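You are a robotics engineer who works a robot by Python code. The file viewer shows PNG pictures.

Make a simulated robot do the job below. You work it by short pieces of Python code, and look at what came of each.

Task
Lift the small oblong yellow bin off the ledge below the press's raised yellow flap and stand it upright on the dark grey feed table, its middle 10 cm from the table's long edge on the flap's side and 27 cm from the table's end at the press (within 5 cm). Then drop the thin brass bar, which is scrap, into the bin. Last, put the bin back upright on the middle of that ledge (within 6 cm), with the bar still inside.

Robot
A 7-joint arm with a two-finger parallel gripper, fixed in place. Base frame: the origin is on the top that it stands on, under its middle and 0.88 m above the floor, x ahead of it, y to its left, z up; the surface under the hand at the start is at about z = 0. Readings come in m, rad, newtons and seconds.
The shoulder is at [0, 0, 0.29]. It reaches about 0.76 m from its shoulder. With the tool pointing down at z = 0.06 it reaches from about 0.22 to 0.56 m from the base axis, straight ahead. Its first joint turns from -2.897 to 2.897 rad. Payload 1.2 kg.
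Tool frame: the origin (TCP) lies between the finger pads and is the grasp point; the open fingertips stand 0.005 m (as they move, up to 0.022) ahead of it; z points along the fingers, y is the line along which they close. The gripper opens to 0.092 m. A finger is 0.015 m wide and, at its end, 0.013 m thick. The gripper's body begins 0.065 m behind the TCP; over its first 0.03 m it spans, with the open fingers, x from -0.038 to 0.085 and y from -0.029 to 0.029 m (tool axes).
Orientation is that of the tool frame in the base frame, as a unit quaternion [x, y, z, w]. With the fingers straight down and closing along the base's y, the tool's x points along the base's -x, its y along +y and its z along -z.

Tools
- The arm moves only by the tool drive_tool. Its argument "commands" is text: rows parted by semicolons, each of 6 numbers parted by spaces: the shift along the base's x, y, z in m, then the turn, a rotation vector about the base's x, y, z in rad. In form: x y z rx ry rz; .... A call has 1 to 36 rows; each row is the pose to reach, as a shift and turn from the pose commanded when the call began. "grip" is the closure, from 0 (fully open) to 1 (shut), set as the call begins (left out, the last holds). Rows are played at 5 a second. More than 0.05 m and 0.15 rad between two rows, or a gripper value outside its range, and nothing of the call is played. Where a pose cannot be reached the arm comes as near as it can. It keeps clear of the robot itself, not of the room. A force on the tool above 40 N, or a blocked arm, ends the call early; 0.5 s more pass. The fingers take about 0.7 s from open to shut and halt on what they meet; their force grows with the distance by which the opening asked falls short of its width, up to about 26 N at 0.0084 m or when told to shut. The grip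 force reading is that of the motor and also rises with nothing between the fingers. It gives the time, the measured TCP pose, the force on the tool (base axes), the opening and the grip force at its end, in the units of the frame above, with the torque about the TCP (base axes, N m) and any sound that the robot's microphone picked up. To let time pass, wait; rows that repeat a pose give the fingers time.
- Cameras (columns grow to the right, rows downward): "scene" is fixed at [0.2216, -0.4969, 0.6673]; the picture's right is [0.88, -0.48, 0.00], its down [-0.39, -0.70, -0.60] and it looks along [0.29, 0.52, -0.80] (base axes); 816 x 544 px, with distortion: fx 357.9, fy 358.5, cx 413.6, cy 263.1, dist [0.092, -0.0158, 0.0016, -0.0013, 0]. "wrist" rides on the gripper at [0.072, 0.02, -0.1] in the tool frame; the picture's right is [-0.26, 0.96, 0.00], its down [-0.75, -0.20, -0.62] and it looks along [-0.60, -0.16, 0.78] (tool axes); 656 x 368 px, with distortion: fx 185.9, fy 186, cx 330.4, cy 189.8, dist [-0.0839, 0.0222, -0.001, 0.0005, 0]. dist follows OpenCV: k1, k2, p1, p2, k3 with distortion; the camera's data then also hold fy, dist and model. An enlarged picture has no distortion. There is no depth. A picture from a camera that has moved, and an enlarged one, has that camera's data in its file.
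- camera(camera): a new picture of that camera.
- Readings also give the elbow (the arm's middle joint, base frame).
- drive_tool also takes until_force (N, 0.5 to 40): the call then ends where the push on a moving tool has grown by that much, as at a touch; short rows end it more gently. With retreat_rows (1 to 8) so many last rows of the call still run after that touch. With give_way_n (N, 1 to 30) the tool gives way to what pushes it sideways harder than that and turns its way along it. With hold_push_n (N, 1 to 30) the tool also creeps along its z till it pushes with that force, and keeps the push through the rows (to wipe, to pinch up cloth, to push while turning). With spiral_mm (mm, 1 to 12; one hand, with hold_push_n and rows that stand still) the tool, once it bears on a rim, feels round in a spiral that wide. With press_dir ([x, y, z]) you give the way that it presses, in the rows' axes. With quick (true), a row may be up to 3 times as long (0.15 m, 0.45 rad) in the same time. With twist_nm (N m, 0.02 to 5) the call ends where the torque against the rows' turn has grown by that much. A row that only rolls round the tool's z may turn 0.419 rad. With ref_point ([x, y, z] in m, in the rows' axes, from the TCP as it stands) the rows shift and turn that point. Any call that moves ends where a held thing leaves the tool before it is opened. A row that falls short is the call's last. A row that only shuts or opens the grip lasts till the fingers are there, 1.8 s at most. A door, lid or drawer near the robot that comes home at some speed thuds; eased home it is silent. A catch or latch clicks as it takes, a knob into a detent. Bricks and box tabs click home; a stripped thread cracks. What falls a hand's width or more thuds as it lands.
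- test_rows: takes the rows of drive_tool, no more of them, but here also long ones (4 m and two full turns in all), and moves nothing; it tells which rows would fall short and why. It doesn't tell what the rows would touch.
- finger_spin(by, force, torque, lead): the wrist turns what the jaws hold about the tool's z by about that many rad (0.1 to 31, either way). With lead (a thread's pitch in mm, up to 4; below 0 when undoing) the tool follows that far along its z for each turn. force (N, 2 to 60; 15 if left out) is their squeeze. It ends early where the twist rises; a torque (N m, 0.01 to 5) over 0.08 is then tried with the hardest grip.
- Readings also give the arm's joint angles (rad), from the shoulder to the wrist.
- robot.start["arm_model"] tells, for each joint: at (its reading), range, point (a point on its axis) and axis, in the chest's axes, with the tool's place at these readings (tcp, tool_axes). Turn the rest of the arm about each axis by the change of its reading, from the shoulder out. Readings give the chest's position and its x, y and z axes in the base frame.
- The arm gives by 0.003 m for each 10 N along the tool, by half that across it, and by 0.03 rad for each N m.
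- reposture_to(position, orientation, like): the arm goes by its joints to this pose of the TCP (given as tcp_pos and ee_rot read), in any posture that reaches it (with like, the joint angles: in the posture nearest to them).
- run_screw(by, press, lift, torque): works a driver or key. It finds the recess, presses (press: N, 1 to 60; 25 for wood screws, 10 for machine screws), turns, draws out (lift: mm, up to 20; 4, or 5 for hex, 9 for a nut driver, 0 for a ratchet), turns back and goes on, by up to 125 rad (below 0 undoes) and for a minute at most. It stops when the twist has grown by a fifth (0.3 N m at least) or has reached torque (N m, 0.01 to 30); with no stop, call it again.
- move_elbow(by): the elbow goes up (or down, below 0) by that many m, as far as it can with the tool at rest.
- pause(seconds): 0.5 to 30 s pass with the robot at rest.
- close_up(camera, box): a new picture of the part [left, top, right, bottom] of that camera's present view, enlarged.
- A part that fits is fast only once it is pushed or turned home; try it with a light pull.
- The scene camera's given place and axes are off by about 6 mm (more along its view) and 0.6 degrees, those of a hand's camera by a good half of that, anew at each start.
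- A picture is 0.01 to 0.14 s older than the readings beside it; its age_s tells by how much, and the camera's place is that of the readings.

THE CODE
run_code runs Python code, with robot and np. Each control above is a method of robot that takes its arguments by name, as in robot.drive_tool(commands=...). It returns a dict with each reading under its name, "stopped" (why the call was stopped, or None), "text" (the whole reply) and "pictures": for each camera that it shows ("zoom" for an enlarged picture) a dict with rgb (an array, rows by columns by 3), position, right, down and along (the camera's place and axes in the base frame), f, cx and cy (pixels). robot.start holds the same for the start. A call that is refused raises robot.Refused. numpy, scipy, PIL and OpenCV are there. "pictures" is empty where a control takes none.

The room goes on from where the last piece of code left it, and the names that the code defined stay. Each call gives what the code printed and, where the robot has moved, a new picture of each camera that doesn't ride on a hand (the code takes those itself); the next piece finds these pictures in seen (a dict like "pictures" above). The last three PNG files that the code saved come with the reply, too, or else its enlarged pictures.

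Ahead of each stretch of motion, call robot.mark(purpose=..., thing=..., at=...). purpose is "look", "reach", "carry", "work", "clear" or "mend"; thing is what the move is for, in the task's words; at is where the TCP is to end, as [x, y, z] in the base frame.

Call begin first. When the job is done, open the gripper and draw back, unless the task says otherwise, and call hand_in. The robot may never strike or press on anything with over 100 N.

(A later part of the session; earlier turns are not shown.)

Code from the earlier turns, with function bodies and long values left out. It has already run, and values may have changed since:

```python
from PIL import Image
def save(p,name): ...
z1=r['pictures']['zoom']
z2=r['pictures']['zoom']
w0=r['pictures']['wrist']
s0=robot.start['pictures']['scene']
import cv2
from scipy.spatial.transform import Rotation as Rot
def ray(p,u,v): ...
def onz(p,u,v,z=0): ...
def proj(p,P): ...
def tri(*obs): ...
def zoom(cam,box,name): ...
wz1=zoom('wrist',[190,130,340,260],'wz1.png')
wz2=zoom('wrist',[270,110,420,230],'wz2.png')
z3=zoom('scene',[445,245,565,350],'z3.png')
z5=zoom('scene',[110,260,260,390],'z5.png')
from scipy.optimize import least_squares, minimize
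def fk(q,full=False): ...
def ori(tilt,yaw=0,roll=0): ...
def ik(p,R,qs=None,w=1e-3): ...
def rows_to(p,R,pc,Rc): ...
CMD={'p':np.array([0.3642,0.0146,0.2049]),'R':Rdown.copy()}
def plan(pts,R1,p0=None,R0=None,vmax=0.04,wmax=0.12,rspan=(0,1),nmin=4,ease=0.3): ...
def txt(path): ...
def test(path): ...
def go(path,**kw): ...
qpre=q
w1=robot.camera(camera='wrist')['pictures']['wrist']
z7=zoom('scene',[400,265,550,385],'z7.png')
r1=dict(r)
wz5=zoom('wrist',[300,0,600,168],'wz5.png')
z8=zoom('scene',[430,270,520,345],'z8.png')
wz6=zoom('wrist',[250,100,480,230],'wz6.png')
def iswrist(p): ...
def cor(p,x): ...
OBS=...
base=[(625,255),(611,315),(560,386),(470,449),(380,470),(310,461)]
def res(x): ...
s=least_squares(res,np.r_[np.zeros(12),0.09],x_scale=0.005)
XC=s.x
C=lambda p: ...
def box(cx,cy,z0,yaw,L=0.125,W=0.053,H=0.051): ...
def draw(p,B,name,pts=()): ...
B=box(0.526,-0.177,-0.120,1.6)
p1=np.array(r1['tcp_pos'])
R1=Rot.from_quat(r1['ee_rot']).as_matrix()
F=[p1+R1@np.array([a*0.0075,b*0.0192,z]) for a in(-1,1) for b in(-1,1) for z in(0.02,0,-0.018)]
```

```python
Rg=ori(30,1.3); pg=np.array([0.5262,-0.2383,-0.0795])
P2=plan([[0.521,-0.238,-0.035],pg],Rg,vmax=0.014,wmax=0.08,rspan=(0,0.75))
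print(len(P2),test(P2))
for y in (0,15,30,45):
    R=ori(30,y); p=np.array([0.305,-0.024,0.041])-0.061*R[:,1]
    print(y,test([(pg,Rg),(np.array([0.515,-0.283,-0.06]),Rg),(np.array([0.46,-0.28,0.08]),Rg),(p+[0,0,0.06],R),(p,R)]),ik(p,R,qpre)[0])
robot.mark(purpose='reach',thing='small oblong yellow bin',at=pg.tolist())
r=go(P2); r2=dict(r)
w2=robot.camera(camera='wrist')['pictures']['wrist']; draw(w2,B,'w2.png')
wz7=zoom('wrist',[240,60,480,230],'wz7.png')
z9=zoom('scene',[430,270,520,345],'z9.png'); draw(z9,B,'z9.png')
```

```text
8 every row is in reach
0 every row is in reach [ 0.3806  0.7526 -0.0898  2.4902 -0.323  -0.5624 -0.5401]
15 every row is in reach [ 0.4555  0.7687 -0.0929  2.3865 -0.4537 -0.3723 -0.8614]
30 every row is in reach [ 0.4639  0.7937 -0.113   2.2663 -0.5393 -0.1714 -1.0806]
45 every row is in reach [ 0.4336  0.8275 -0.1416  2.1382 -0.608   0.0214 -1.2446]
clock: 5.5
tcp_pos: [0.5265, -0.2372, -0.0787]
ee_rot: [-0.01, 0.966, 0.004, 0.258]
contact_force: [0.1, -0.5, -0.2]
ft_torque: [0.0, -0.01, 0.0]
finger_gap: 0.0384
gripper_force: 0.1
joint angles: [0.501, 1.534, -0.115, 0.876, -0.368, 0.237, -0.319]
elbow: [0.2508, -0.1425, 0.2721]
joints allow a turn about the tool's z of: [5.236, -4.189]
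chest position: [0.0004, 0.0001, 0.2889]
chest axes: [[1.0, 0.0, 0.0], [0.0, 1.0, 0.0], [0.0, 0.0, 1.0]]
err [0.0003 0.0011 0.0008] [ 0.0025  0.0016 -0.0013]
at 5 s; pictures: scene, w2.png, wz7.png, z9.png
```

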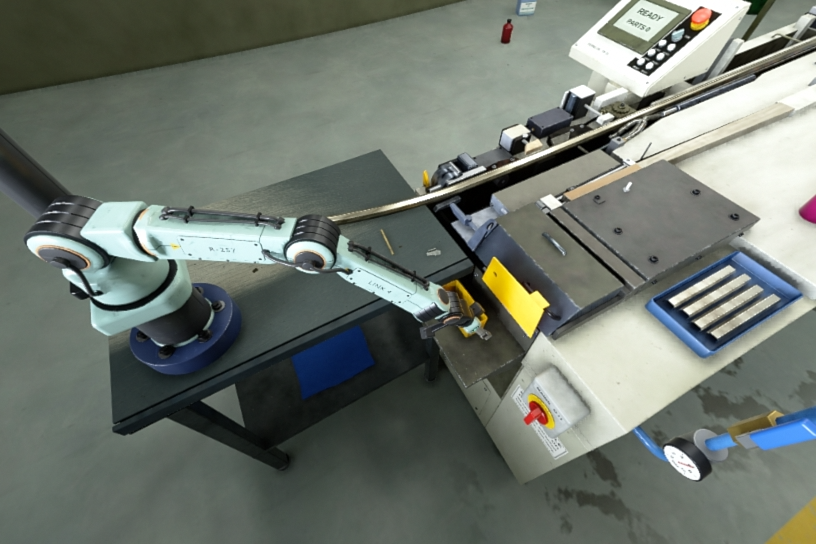

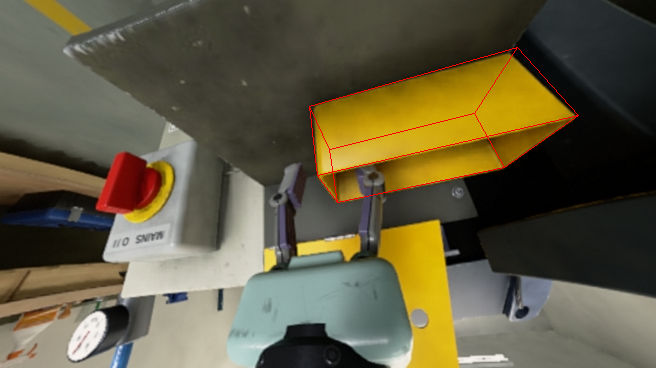

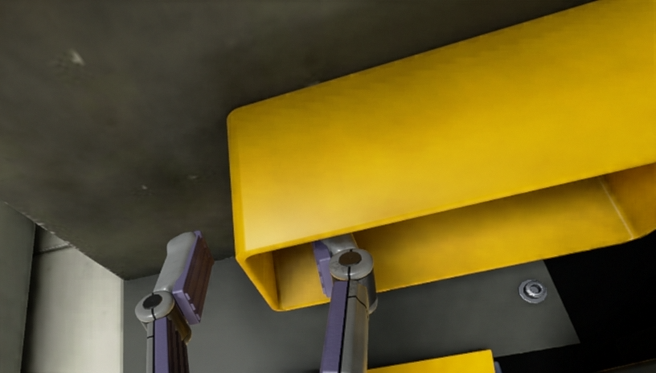

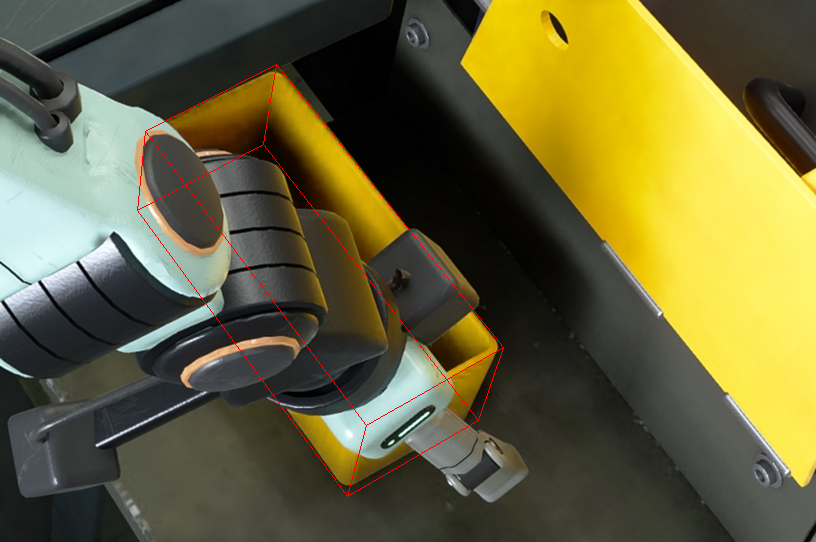

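```python
r=go([(CMD['p'],CMD['R'])],grip=1.0); r3=dict(r)
w3=robot.camera(camera='wrist')['pictures']['wrist']; draw(w3,B,'w3.png')
wz8=zoom('wrist',[240,60,480,230],'wz8.png')
z10=zoom('scene',[430,270,520,345],'z10.png'); draw(z10,B,'z10.png')
```

```text
clock: 6.4
tcp_pos: [0.5266, -0.2371, -0.0782]
ee_rot: [-0.008, 0.966, 0.006, 0.259]
contact_force: [-0.1, -0.4, 0.9]
mean force: [-0.11, 0.13, 0.37]
ft_torque: [0.2, 0.01, -0.02]
finger_gap: 0.0031
gripper_force: 23.3
joint angles: [0.503, 1.534, -0.112, 0.874, -0.372, 0.241, -0.319]
elbow: [0.2546, -0.1449, 0.2701]
joints allow a turn about the tool's z of: [5.236, -4.189]
chest position: [0.0004, 0.0001, 0.2889]
chest axes: [[1.0, 0.0, 0.0], [0.0, 1.0, 0.0], [0.0, 0.0, 1.0]]
err [0.0004 0.0012 0.0013] [ 0.0075 -0.0002 -0.0041]
at 6 s; pictures: scene, w3.png, wz8.png, z10.png
```

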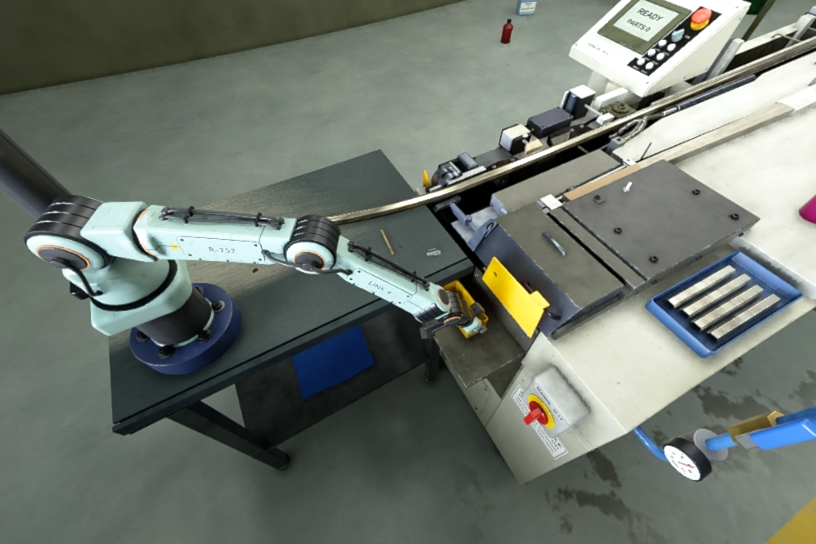

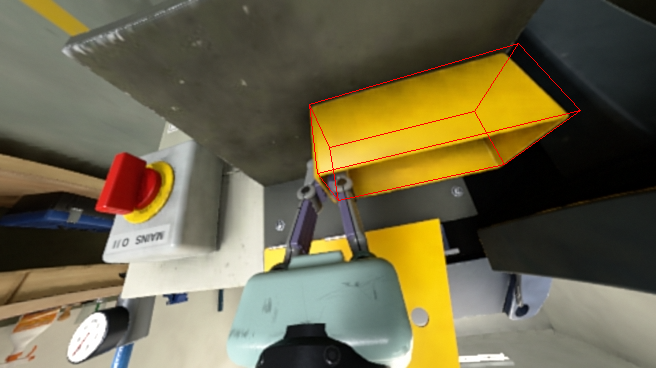

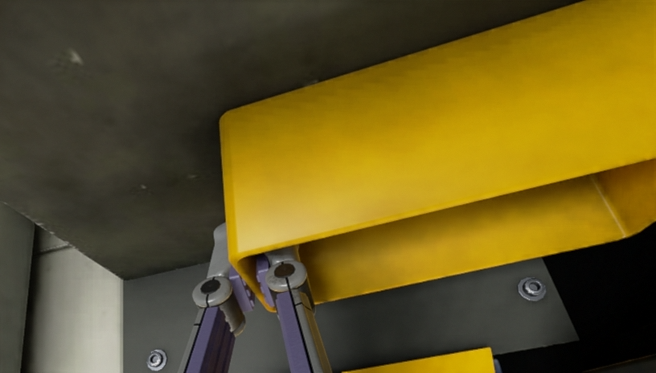

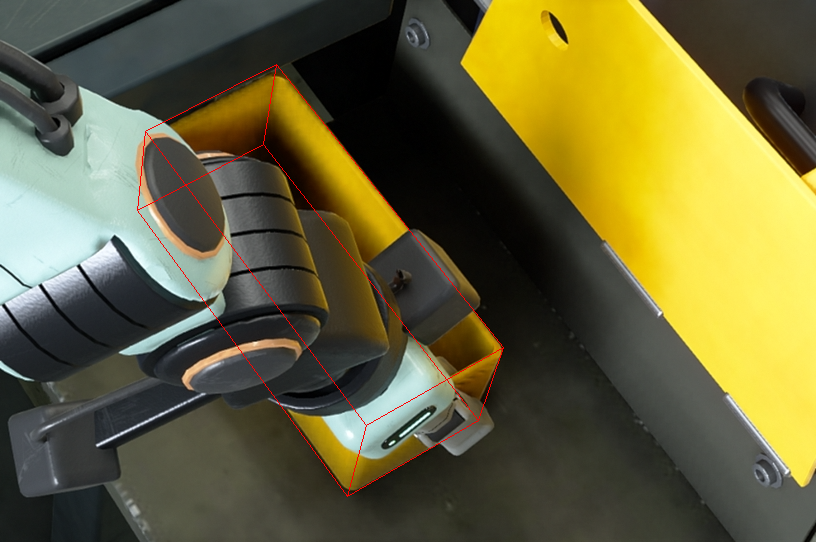

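```python
robot.mark(purpose='carry',thing='small oblong yellow bin',at=[0.335,-0.077,0.042])
P3=plan([[0.525,-0.239,-0.064],[0.515,-0.284,-0.064],[0.503,-0.286,-0.035]],ori(30,1.3,2),vmax=0.02)
print(len(P3),test(P3))
r=go(P3); r4=dict(r)
def pose(r): return np.array(r['tcp_pos']),Rot.from_quat(r['ee_rot']).as_matrix()
pa,Ra=pose(r3); Bt=(B+[0,-0.001,0]-pa)@Ra
pb,Rb=pose(r4); B4=Bt@Rb.T+pb; print(B4)
w4=robot.camera(camera='wrist')['pictures']['wrist']
wz9=zoom('wrist',[280,30,620,221],'wz9.png'); draw(wz9,B4,'wz9.png')
z11=zoom('scene',[420,280,510,355],'z11.png'); draw(z11,B4,'z11.png')
```

```text
6 every row is in reach
clock: 8.2
tcp_pos: [0.5013, -0.2857, -0.0332]
ee_rot: [-0.006, 0.966, 0.021, 0.257]
contact_force: [-0.5, 0.1, 0.2]
ft_torque: [0.0, 0.0, 0.0]
finger_gap: 0.0031
gripper_force: 23.1
joint angles: [0.618, 1.426, -0.134, 0.927, -0.483, 0.319, -0.356]
elbow: [0.2324, -0.1725, 0.3001]
joints allow a turn about the tool's z of: [5.411, -4.189]
chest position: [0.0004, 0.0001, 0.2889]
chest axes: [[1.0, 0.0, 0.0], [0.0, 1.0, 0.0], [0.0, 0.0, 1.0]]
err [-0.0017  0.0003  0.0018] [ 0.0025  0.0032 -0.0002]
[[ 0.4758 -0.2887 -0.075 ]
 [ 0.5288 -0.287  -0.0752]
 [ 0.5248 -0.1621 -0.0714]
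 [ 0.4718 -0.1638 -0.0712]
 [ 0.476  -0.2902 -0.024 ]
 [ 0.529  -0.2885 -0.0242]
 [ 0.525  -0.1636 -0.0204]
 [ 0.472  -0.1653 -0.0203]]
at 8 s; pictures: scene, wz9.png, z11.png
```

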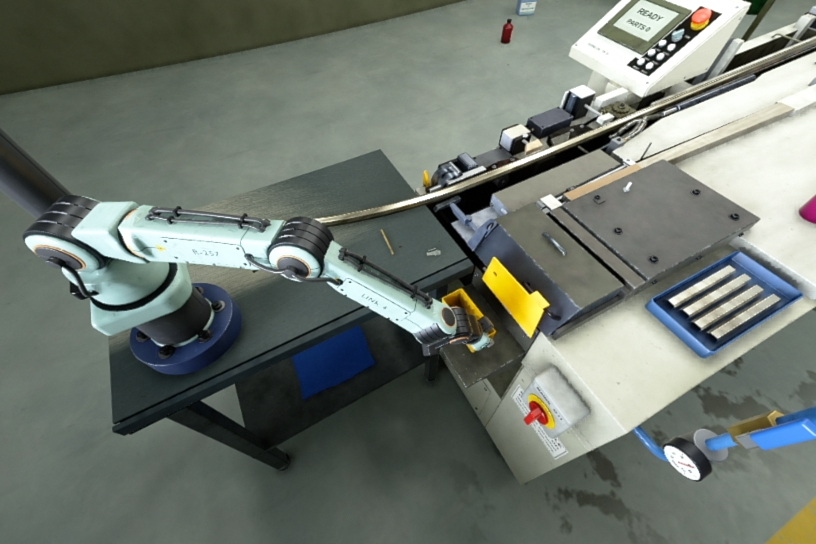

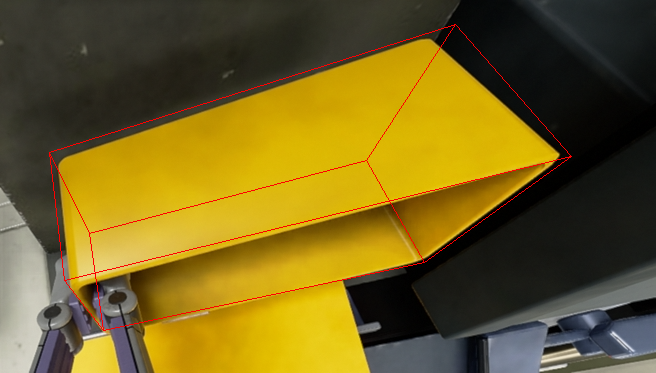

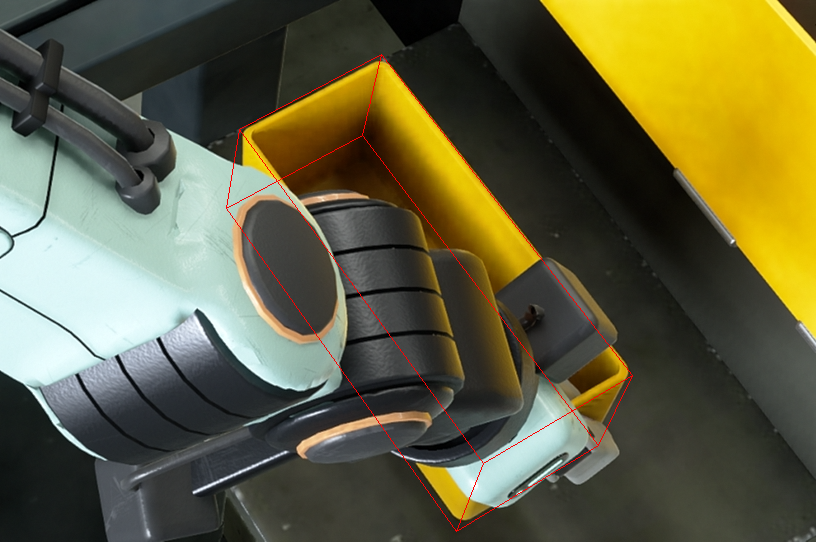

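```python
PSI=12
Rp=ori(30,PSI,1.2); cen=Bt[:4].mean(0)
pp=np.array([0.305,-0.025,0.0])-Rp@cen; print(pp)
P4=plan([[0.47,-0.287,0.085],pp+[0.012,-0.02,0.065],pp+[0,0,0.008]],Rp,vmax=0.038,rspan=(0.2,0.95))
print(len(P4),test(P4))
mn=[]
for p,R in P4:
    b=Bt@R.T+p; d=np.hypot(np.maximum(-0.137-b[:,1],0),np.maximum(b[:,2],0)).min(); mn.append(d)
print(np.array(mn))
assert min(mn[:-3])>0.02 and 'every row' in test(P4)
robot.mark(purpose='carry',thing='small oblong yellow bin',at=pp.tolist())
r=go(P4); r5=dict(r)
pb,Rb=pose(r5); B5=Bt@Rb.T+pb; print(B5)
wz10=zoom('wrist',[280,30,620,221],'wz10.png'); draw(wz10,B5,'wz10.png')
z12=zoom('scene',[280,210,420,330],'z12.png'); draw(z12,B5,'z12.png')
```

```text
[ 0.3169 -0.0835  0.041 ]
13 every row is in reach
[0.0255 0.0247 0.0211 0.0124 0.0314 0.0477 0.0556 0.0576 0.0529 0.0432
 0.0281 0.0142 0.0071]
Traceback (most recent call last):
  File "code14", line 11, in <module>
    assert min(mn[:-3])>0.02 and 'every row' in test(P4)
           ^^^^^^^^^^^^^^^^^^^^^^^^^^^^^^^^^^^^^^^^^^^^^
AssertionError
at 8 s; pictures: scene
```

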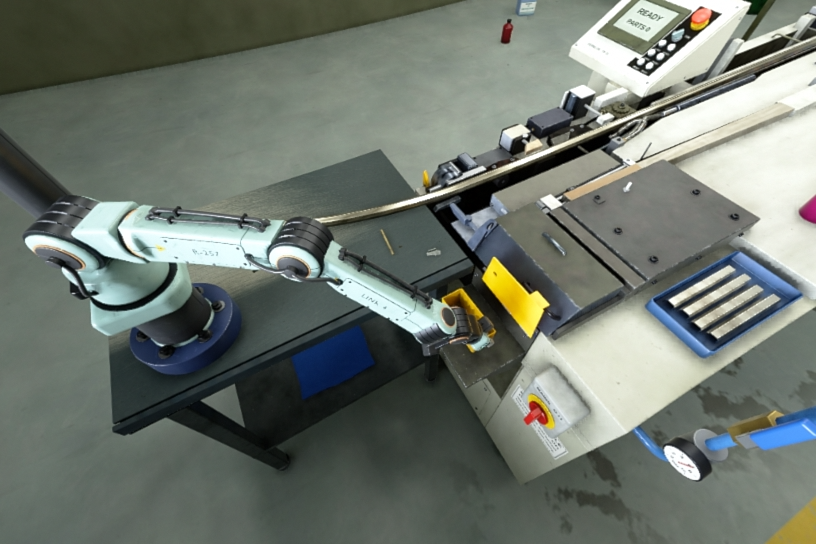

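```python
def clear(path):
    mn=[];pr=CMD['p']
    for p,R in path:
        dd=[]
        for t in (0.25,0.5,0.75,1):
            b=Bt@R.T+pr+(p-pr)*t; dd.append(np.hypot(np.maximum(-0.137-b[:,1],0),np.maximum(b[:,2],0)).min())
        mn.append(min(dd)); pr=p
    return np.array(mn)
P4=plan([[0.478,-0.294,0.055],[0.42,-0.235,0.105],pp+[0.008,-0.012,0.055],pp+[0,0,0.008]],Rp,vmax=0.038,rspan=(0.2,0.95))
mn=clear(P4); print(len(P4),mn)
assert min(mn[:-3])>0.02 and 'every row' in test(P4)
robot.mark(purpose='carry',thing='small oblong yellow bin',at=pp.tolist())
r=go(P4); r5=dict(r)
pb,Rb=pose(r5); B5=Bt@Rb.T+pb; print(B5)
wz10=zoom('wrist',[280,30,620,221],'wz10.png'); draw(wz10,B5,'wz10.png')
z12=zoom('scene',[280,210,420,330],'z12.png'); draw(z12,B5,'z12.png')
```

```text
14 [0.0256 0.0263 0.0269 0.0238 0.0227 0.0368 0.0522 0.0594 0.0608 0.0538
 0.0426 0.0274 0.0139 0.0071]
clock: 11.5
tcp_pos: [0.3164, -0.0843, 0.0518]
ee_rot: [-0.097, 0.961, 0.038, 0.255]
contact_force: [0.6, 1.0, -0.3]
ft_torque: [-0.05, -0.01, 0.0]
finger_gap: 0.0031
gripper_force: 23.2
joint angles: [0.38, 0.737, -0.192, 2.409, -0.508, -0.36, -0.794]
elbow: [0.1993, -0.0863, 0.4863]
joints allow a turn about the tool's z of: [3.665, -2.094]
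chest position: [0.0004, 0.0001, 0.2889]
chest axes: [[1.0, 0.0, 0.0], [0.0, 1.0, 0.0], [0.0, 0.0, 1.0]]
err [-0.0005 -0.0008  0.0028] [ 0.0021  0.0029 -0.0019]
[[ 0.292  -0.0925  0.01  ]
 [ 0.3438 -0.0811  0.0099]
 [ 0.3169  0.041   0.0119]
 [ 0.2651  0.0296  0.012 ]
 [ 0.2923 -0.0932  0.061 ]
 [ 0.3441 -0.0818  0.0609]
 [ 0.3172  0.0402  0.0629]
 [ 0.2654  0.0288  0.063 ]]
at 12 s; pictures: scene, wz10.png, z12.png
```

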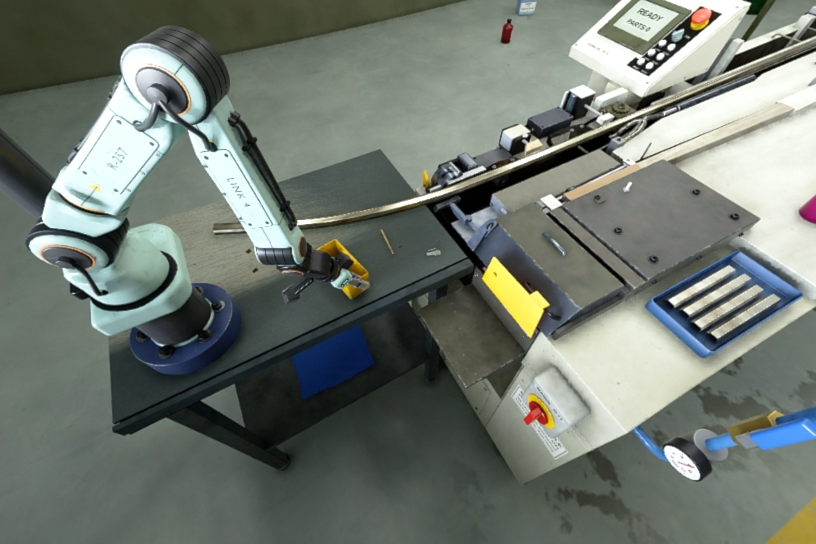

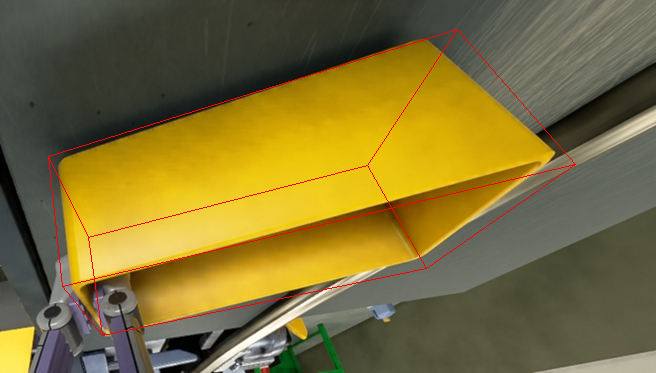

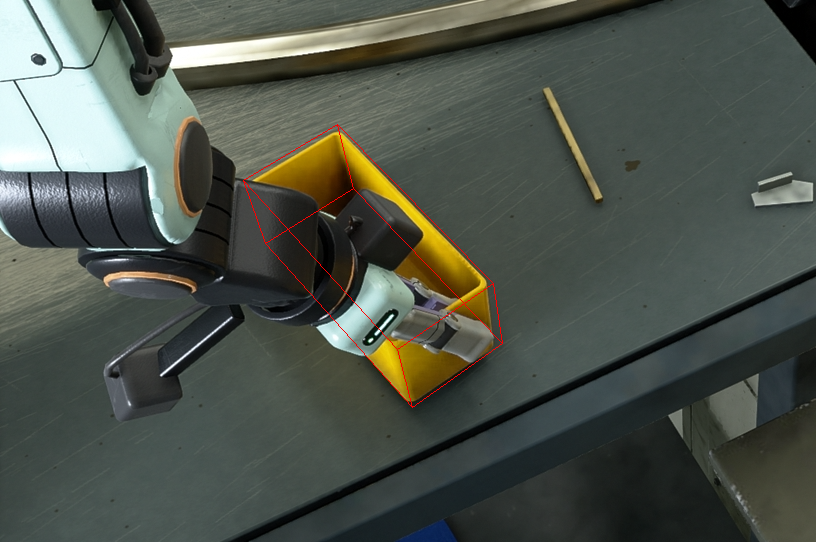

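```python
p0=CMD['p'].copy()
r=go([(p0+[0,0,-d],Rp) for d in (0.004,0.007,0.009,0.011)],until_force=3.0); r6=dict(r)
pb,Rb=pose(r6); B6=Bt@Rb.T+pb; print(B6)
wz11=zoom('wrist',[280,30,620,221],'wz11.png')
```

```text
clock: 13.0
tcp_pos: [0.3173, -0.0832, 0.0426]
ee_rot: [-0.098, 0.961, 0.04, 0.255]
contact_force: [0.9, 0.1, 1.3]
ft_torque: [0.1, -0.04, -0.04]
finger_gap: 0.0031
gripper_force: 23.0
joint angles: [0.386, 0.775, -0.187, 2.396, -0.515, -0.384, -0.803]
elbow: [0.2056, -0.0914, 0.4797]
joints allow a turn about the tool's z of: [3.84, -2.094]
chest position: [0.0004, 0.0001, 0.2889]
chest axes: [[1.0, 0.0, 0.0], [0.0, 1.0, 0.0], [0.0, 0.0, 1.0]]
stopped in row 4: the force on the tool changed by as much as was asked; the commanded pose now lies on the row's line, as far along as the tool got
err [0.0004 0.0003 0.0046] [0.0054 0.0032 0.001 ]
[[ 0.2929 -0.0913  0.0008]
 [ 0.3447 -0.0797  0.0007]
 [ 0.3174  0.0422  0.0031]
 [ 0.2657  0.0307  0.0032]
 [ 0.2933 -0.0922  0.0518]
 [ 0.345  -0.0807  0.0517]
 [ 0.3177  0.0413  0.0541]
 [ 0.266   0.0297  0.0542]]
at 13 s; pictures: scene, wz11.png
```

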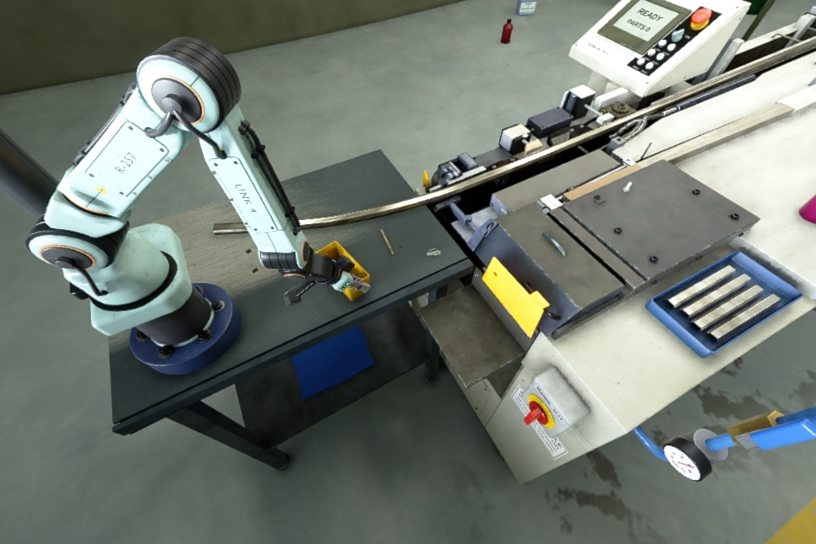

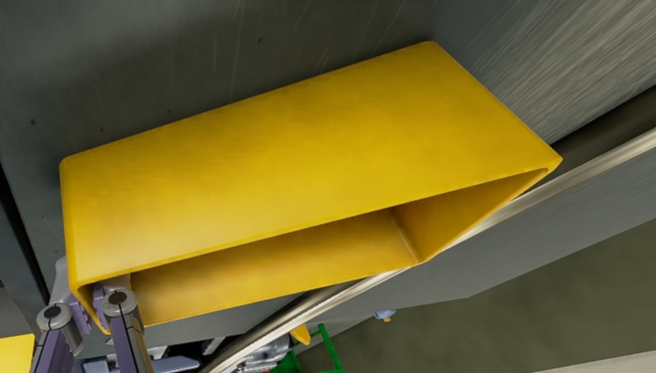

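```python
CMD['p']=np.array([pp[0],pp[1],0.0420]); CMD['R']=Rp.copy()
bA=tri((C(z2),258,231),(C(wz2),392,89))[0]; bB=tri((C(z2),303,325),(C(wz2),252,108))[0]
print(onz(C(z12),547,89,0.004),onz(C(z12),599,198,0.004))
bc=(bA+bB)/2; byaw=np.degrees(np.arctan2(*(bA-bB)[[1,0]])); print(bc,byaw)
Rbar=ori(0,byaw); preb=np.array([bc[0],bc[1],0.06])
P5=plan([CMD['p']+[-0.002,0,0.08],[bc[0]-0.005,bc[1]-0.005,0.125],preb],Rbar,vmax=0.035,wmax=0.14,rspan=(0.13,0.97))
print(len(P5),test(P5))
for p,R in P5: print(p+0.022*R[:,2],end=' ')
assert 'every row' in test(P5)
robot.mark(purpose='clear',thing='small oblong yellow bin',at=CMD['p'].tolist())
r=go([(CMD['p'],CMD['R'])],grip=0.66)
robot.mark(purpose='reach',thing='thin brass bar',at=[bc[0],bc[1],0.023])
r=go(P5); r7=dict(r)
wz12=zoom('wrist',[230,70,430,230],'wz12.png')
z13=zoom('scene',[305,205,425,305],'z13.png')
w5=robot.camera(camera='wrist')['pictures']['wrist']; save(w5,'w5.png')
```

```text
[0.4359 0.0602 0.004 ] [ 0.4264 -0.0206  0.004 ]
[0.4309 0.0198 0.0033] 83.40648151502548
20 every row is in reach
[ 0.3276 -0.0808  0.0256] [ 0.3276 -0.0807  0.0309] [ 0.3278 -0.0802  0.0389] [ 0.3288 -0.0791  0.0495] [ 0.331  -0.0766  0.0624] [ 0.3354 -0.0716  0.0763] [ 0.3425 -0.0642  0.088 ] [ 0.3517 -0.0549  0.0962] [ 0.362  -0.0446  0.1007] [ 0.3729 -0.034   0.1024] [ 0.3838 -0.0236  0.1021] [ 0.3947 -0.0133  0.0998] [ 0.4052 -0.0036  0.095 ] [0.4148 0.0051 0.0868] [0.4222 0.0119 0.0755] [0.4267 0.0159 0.0638] [0.429  0.018  0.0537] [0.4301 0.019  0.0459] [0.4307 0.0196 0.0406] [0.4309 0.0198 0.038 ] clock: 13.5
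tcp_pos: [0.3164, -0.0835, 0.0418]
ee_rot: [-0.097, 0.961, 0.039, 0.255]
contact_force: [-0.6, 0.1, -0.7]
mean force: [0.25, -0.07, 0.13]
ft_torque: [-0.03, 0.03, -0.01]
finger_gap: 0.0309
gripper_force: 0.1
joint angles: [0.386, 0.775, -0.187, 2.402, -0.517, -0.387, -0.805]
elbow: [0.2056, -0.0914, 0.4797]
joints allow a turn about the tool's z of: [3.84, -2.094]
chest position: [0.0004, 0.0001, 0.2889]
chest axes: [[1.0, 0.0, 0.0], [0.0, 1.0, 0.0], [0.0, 0.0, 1.0]]
err [-0.0005 -0.     -0.0002] [ 0.004   0.0031 -0.0014]
clock: 17.9
tcp_pos: [0.4308, 0.0191, 0.0599]
ee_rot: [-0.664, 0.747, -0.002, -0.001]
contact_force: [-0.7, -0.3, 0.0]
ft_torque: [-0.03, 0.04, 0.02]
finger_gap: 0.0309
gripper_force: 0.1
joint angles: [-0.143, 0.887, -0.164, 1.604, -0.154, 0.651, -1.321]
elbow: [0.2404, 0.0292, 0.4501]
joints allow a turn about the tool's z of: [5.061, -2.269]
chest position: [0.0004, 0.0001, 0.2889]
chest axes: [[1.0, 0.0, 0.0], [0.0, 1.0, 0.0], [0.0, 0.0, 1.0]]
err [-0.0001 -0.0007 -0.0001] [-0.0043 -0.0012 -0.0024]
at 18 s; pictures: scene, wz12.png, z13.png, w5.png
```

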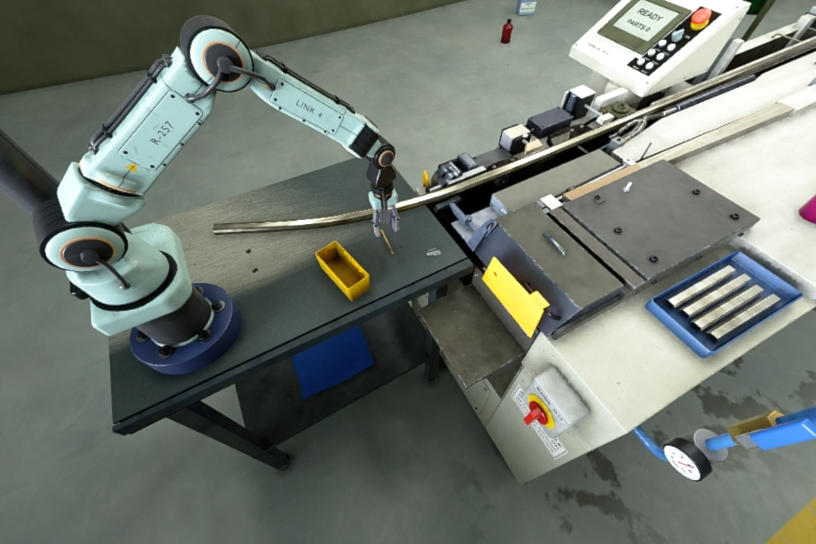

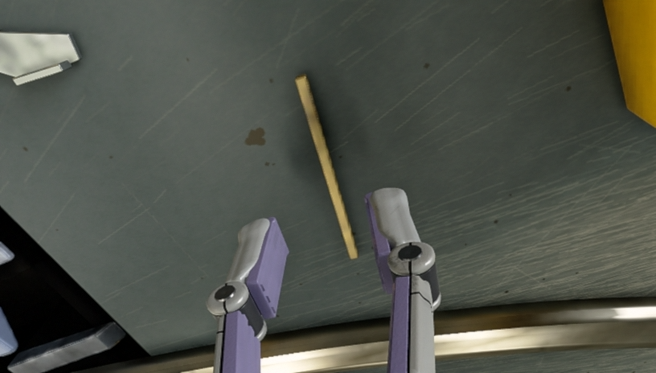

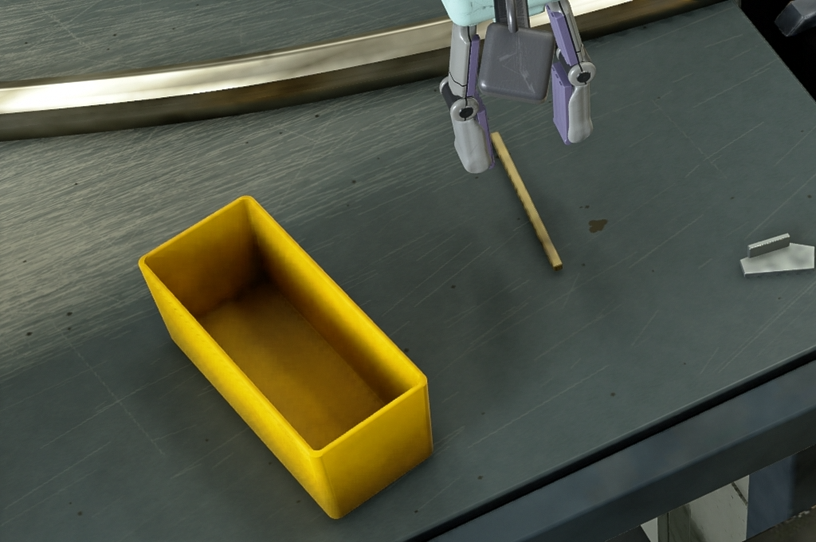

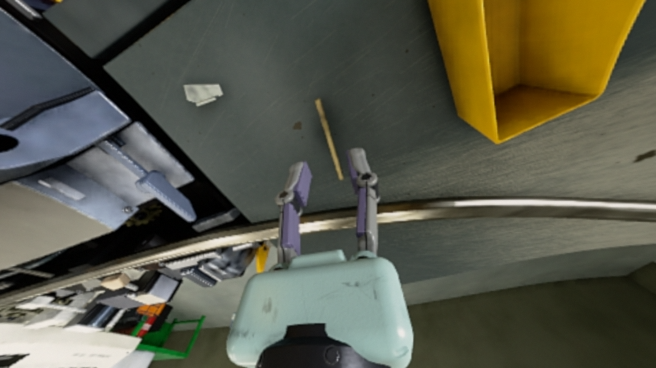

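```python
rim=np.array([onz(C(z13),u,v,0.051) for u,v in((317,457),(429,381),(248,193),(137,262))]); print(rim,rim.mean(0))
d=(rim[2]+rim[3]-rim[0]-rim[1])/2; print('yaw',np.degrees(np.arctan2(-d[0],d[1])),np.linalg.norm(d),np.linalg.norm(rim[1]-rim[0]))
print('from end',0.575-rim.mean(0)[0],'from edges',rim.mean(0)[1]+0.113,rim.mean(0)[1]+0.137)
print(onz(C(wz12),301,78,0.004),onz(C(wz12),353,258,0.004),onz(C(wz12),256,136,0))
print(onz(C(z13),558,265,0.004),onz(C(z13),495,133,0.004))
pb,Rb=pose(r7)
for n,o in dict(tipm=[(wz12,273,217),(z13,569,144)],tipm2=[(wz12,288,250),(z13,554,122)],jm=[(wz12,226,292),(z13,585,73)],jp=[(wz12,410,253),(z13,466,113)]).items():
    X,e=tri(*[(C(p),u,v) for p,u,v in o]); print(n,(X-pb)@Rb,e)
def onplane(p,u,v,P0,n):
    o,d=ray(p,u,v); return o+d*((P0-o)@n)/(d@n)
for p,u,v in((wz12,273,217),(wz12,288,250),(z13,569,144),(z13,554,122)): print((onplane(C(p),u,v,pb-0.0155*Rb[:,1],Rb[:,1])-pb)@Rb)
for p,u,v in((wz12,273,217),(wz12,366,194),(z13,569,144)): print((onplane(C(p),u,v,pb+0.0075*Rb[:,0],Rb[:,0])-pb)@Rb)
z14=zoom('scene',[365,215,410,260],'z14.png')
```

```text
[[ 0.292  -0.0917  0.051 ]
 [ 0.3429 -0.0808  0.051 ]
 [ 0.3173  0.041   0.051 ]
 [ 0.265   0.0289  0.051 ]] [ 0.3043 -0.0257  0.051 ]
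yaw 12.249198321608585 0.12398357825206309 0.05206147471219635
from end 0.270659346394534 from edges 0.087332304471817 0.11133230447181701
[ 0.427  -0.0173  0.004 ] [0.4367 0.0636 0.004 ] [ 0.453  -0.0039  0.    ]
[ 0.4264 -0.0209  0.004 ] [0.436  0.0607 0.004 ]
tipm [-0.0008 -0.0217  0.0297] [0.0002, 0.0002]
tipm2 [-0.0173 -0.0212  0.0317] [0.0003, 0.0003]
jm [ 0.0014 -0.0303 -0.0129] [0.0002, 0.0002]
jp [ 0.0019  0.0228 -0.0124] [0.0008, 0.0008]
[ 0.0094 -0.0155  0.0102]
[-0.0048 -0.0155  0.0117]
[ 0.0194 -0.0155  0.0059]
[ 0.0005 -0.0155  0.0116]
[ 0.0075 -0.0166  0.0138]
[0.0075 0.0143 0.0141]
[ 0.0075 -0.0193  0.0199]
at 18 s; pictures: z14.png
```

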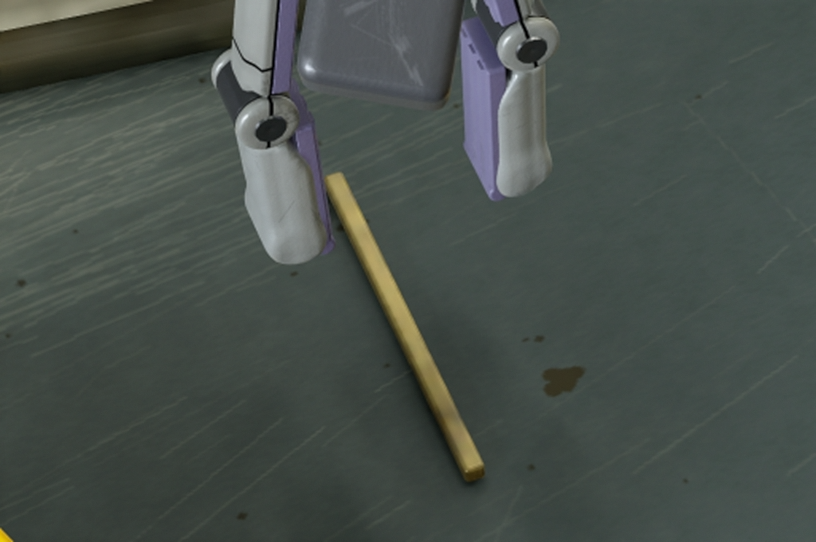

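```python
pbar=np.array([0.4313,0.0208,0.0226])
robot.mark(purpose='reach',thing='thin brass bar',at=pbar.tolist())
P6=plan([pbar],Rbar,vmax=0.008)
r=go(P6,until_force=4); r8=dict(r)
wz13=zoom('wrist',[260,90,410,220],'wz13.png')
z15=zoom('scene',[365,215,410,260],'z15.png')
```

```text
clock: 19.9
tcp_pos: [0.4319, 0.0206, 0.0243]
ee_rot: [-0.664, 0.747, -0.002, -0.001]
contact_force: [-0.2, 0.1, -0.2]
ft_torque: [0.02, 0.02, 0.01]
finger_gap: 0.0309
gripper_force: 0.0
joint angles: [-0.14, 0.981, -0.157, 1.573, -0.152, 0.586, -1.318]
elbow: [0.2516, 0.0322, 0.4285]
joints allow a turn about the tool's z of: [5.061, -2.269]
chest position: [0.0004, 0.0001, 0.2889]
chest axes: [[1.0, 0.0, 0.0], [0.0, 1.0, 0.0], [0.0, 0.0, 1.0]]
err [ 0.0006 -0.0002  0.0017] [-0.0043 -0.0012 -0.0024]
at 20 s; pictures: scene, wz13.png, z15.png
```

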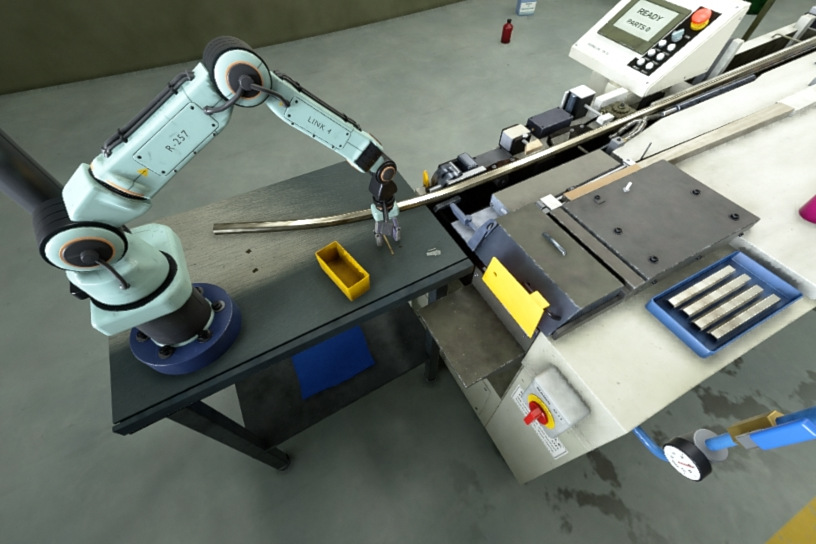

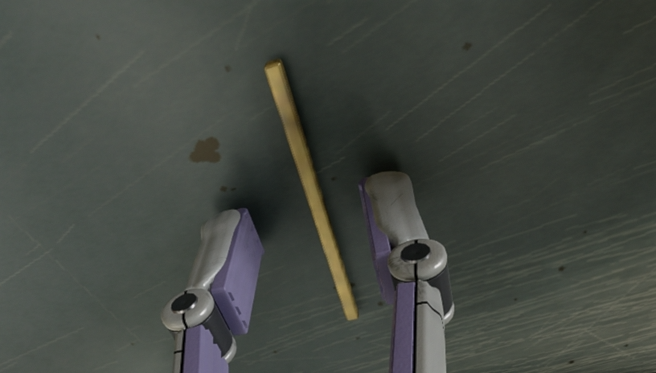

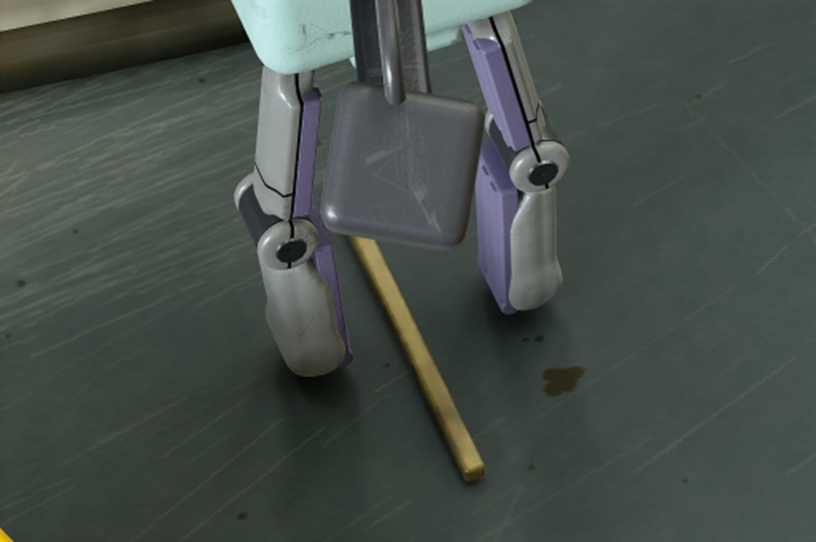

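```python
OBS['stain']+= [(wz12,256,136),(wz13,206,151),(z15,562,380)]
OBS['barA']+= [(wz12,353,258),(wz13,352,319),(z14,335,174)]
OBS['barB']= [(wz2,252,108),(wz12,301,80),(wz13,273,66),(z14,473,467)]
OBS['sp']=[(wz13,224,189),(z15,538,339)]
OBS['sp2']=[(wz13,466,46),(z15,241,516)]
FO=[(wz13,r8,'jm',184,302),(wz13,r8,'jp',416,252),(z15,r8,'jm',543,173),(z15,r8,'jp',292,251),(z14,r7,'jm',532,50),(z14,r7,'jp',271,129),
    (wz13,r8,'tm',246,208),(wz13,r8,'tp',360,184),(z15,r8,'tm',506,315),(z15,r8,'tp',352,363),(wz13,r8,'tm2',263,250),(z15,r8,'tm2',479,265)]
def fpt(k,x):
    xj,yj,zj,xt,zt=x[13:18]
    return np.array({'jm':[xj,-yj,zj],'jp':[xj,yj,zj],'tm':[xt,-0.0155,zt],'tp':[xt,0.0155,zt],'tm2':[-xt,-0.0155,zt]}[k])
def res2(x):
    out=[res(x)]
    for p,r,k,u,v in FO:
        pb,Rb=pose(r); a,d=ray(cor(p,x),u,v); out.append(np.cross(pb+Rb@fpt(k,x)-a,d)/0.0006)
    return np.concatenate(out)
s=least_squares(res2,np.r_[XC,0.009,0.025,-0.018,0.007,0.02],x_scale=0.005); print(s.x,s.cost)
cov=np.linalg.inv(s.jac.T@s.jac); print(np.sqrt(np.diag(cov)))
for n,o in OBS.items(): print(n,*tri(*[(cor(p,s.x),u,v) for p,u,v in o]))
XC2=s.x
```

```text
[-0.0027  0.0036  0.0054  0.0024 -0.0017  0.0063  0.0024  0.0026 -0.0028
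 -0.0031 -0.0043  0.0021  0.0845  0.0077  0.0253 -0.019   0.0069  0.0186] 18.47695295531754
[0.0031 0.0031 0.0015 0.0038 0.0038 0.0022 0.0005 0.0008 0.0009 0.0022
 0.0025 0.0031 0.001  0.0011 0.0003 0.0015 0.0003 0.0011]
barA [0.4342 0.0628 0.0032] [0.0004, 0.0001, 0.0003, 0.0, 0.0006]
barB [ 0.4247 -0.0179  0.0025] [0.0005, 0.0003, 0.0001, 0.0003]
stain [ 0.4508 -0.0048 -0.0002] [0.0002, 0.0004, 0.0009, 0.0002, 0.0003]
tc [ 0.5738 -0.1086 -0.003 ] [0.0011, 0.0011]
hole [ 0.5853 -0.1907  0.0252] [0.0006, 0.0005, 0.0009]
ftp [ 0.583  -0.1769  0.0725] [0.0006, 0.0007, 0.0005]
fbp [ 0.5892 -0.1548 -0.0444] [0.0011, 0.0018, 0.0019]
ftm [ 0.5829 -0.3237  0.0751] [0.0005, 0.0005]
led [ 0.4367 -0.3278 -0.1263] [0.0002, 0.0002]
b1 [ 0.5959 -0.1243 -0.0702] [0.0006, 0.0006]
b2 [ 0.5964 -0.3089 -0.071 ] [0.0, 0.0]
lc [ 0.5972 -0.3278 -0.1198] [0.0001, 0.0001]
hg [ 0.5904 -0.259  -0.0467] [0.0006, 0.0006]
sp [ 0.4518  0.0071 -0.0003] [0.0001, 0.0001]
sp2 [ 0.3816 -0.0039 -0.0013] [0.0003, 0.0003]
at 20 s; pictures: none, as the robot has not moved
```

```python
p0=CMD['p'].copy()
r=go([(p0+[-0.001,0,-d],Rbar) for d in (0.0018,0.003,0.0038)],until_force=2.5); r9=dict(r)
wz14=zoom('wrist',[260,90,410,220],'wz14.png')
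z16=zoom('scene',[365,215,410,260],'z16.png')
```

```text
clock: 21.2
tcp_pos: [0.4296, 0.0209, 0.0214]
ee_rot: [-0.664, 0.747, -0.002, -0.001]
contact_force: [0.3, 0.4, 0.6]
ft_torque: [0.01, 0.02, 0.0]
finger_gap: 0.0309
gripper_force: 0.0
joint angles: [-0.141, 0.986, -0.157, 1.578, -0.15, 0.576, -1.316]
elbow: [0.2551, 0.0318, 0.422]
joints allow a turn about the tool's z of: [5.061, -2.269]
chest position: [0.0004, 0.0001, 0.2889]
chest axes: [[1.0, 0.0, 0.0], [0.0, 1.0, 0.0], [0.0, 0.0, 1.0]]
stopped in row 3: the force on the tool changed by as much as was asked; the commanded pose now lies on the row's line, as far along as the tool got
err [-0.0007  0.0001  0.0026] [-0.0043 -0.0012 -0.0024]
at 21 s; pictures: scene, wz14.png, z16.png
```

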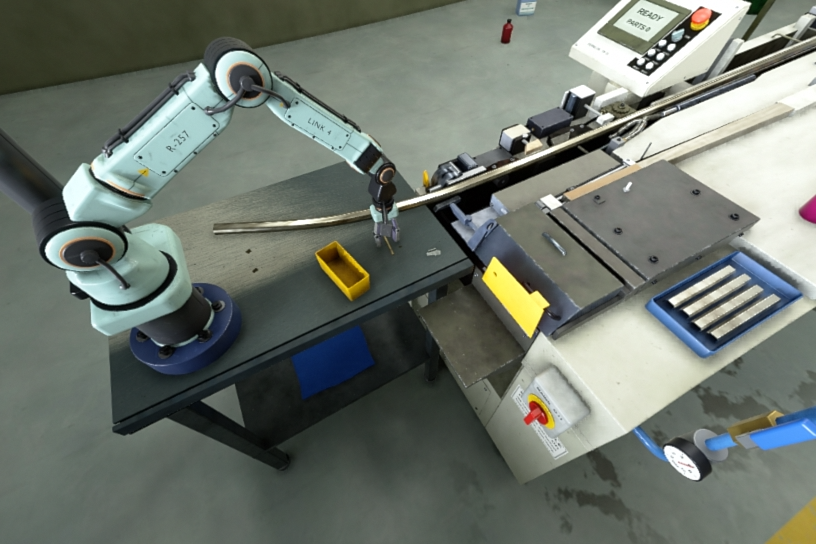

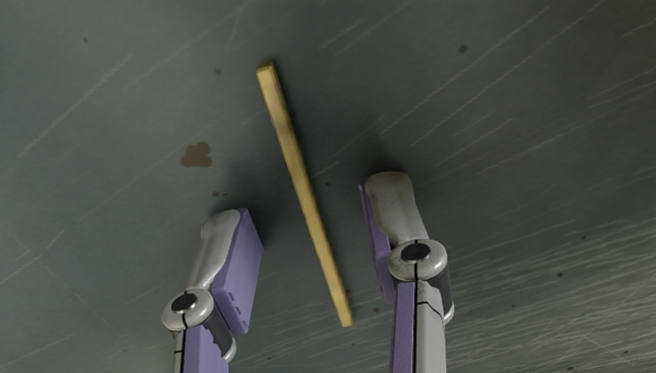

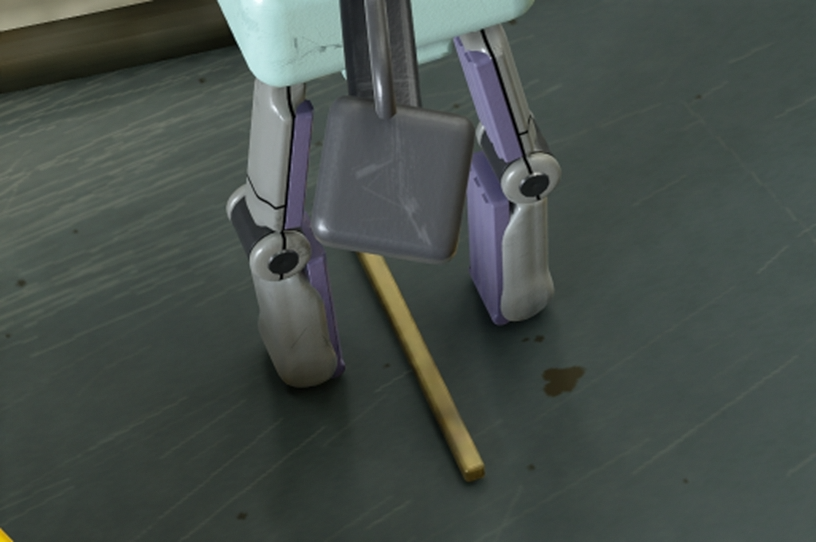

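```python
CMD['p']=np.array([0.4303,0.0208,0.0210]); CMD['R']=Rbar.copy()
pq=CMD['p']+[0,0,0.001]
r=go([(pq,Rbar)]*3,grip=1.0); r10=dict(r)
wz15=zoom('wrist',[260,90,410,220],'wz15.png')
z17=zoom('scene',[365,215,410,260],'z17.png')
```

```text
clock: 21.9
tcp_pos: [0.4297, 0.0219, 0.0219]
ee_rot: [-0.664, 0.747, -0.001, -0.001]
contact_force: [-0.3, -0.3, 1.4]
mean force: [-0.59, 0.29, 1.1]
ft_torque: [0.01, 0.0, 0.04]
finger_gap: 0.0044
gripper_force: 24.1
joint angles: [-0.141, 0.986, -0.157, 1.578, -0.15, 0.578, -1.316]
elbow: [0.2563, 0.0326, 0.4272]
joints allow a turn about the tool's z of: [5.061, -2.269]
chest position: [0.0004, 0.0001, 0.2889]
chest axes: [[1.0, 0.0, 0.0], [0.0, 1.0, 0.0], [0.0, 0.0, 1.0]]
err [-0.0006  0.0011 -0.0001] [-0.0028  0.0002 -0.0024]
at 22 s; pictures: scene, wz15.png, z17.png
```

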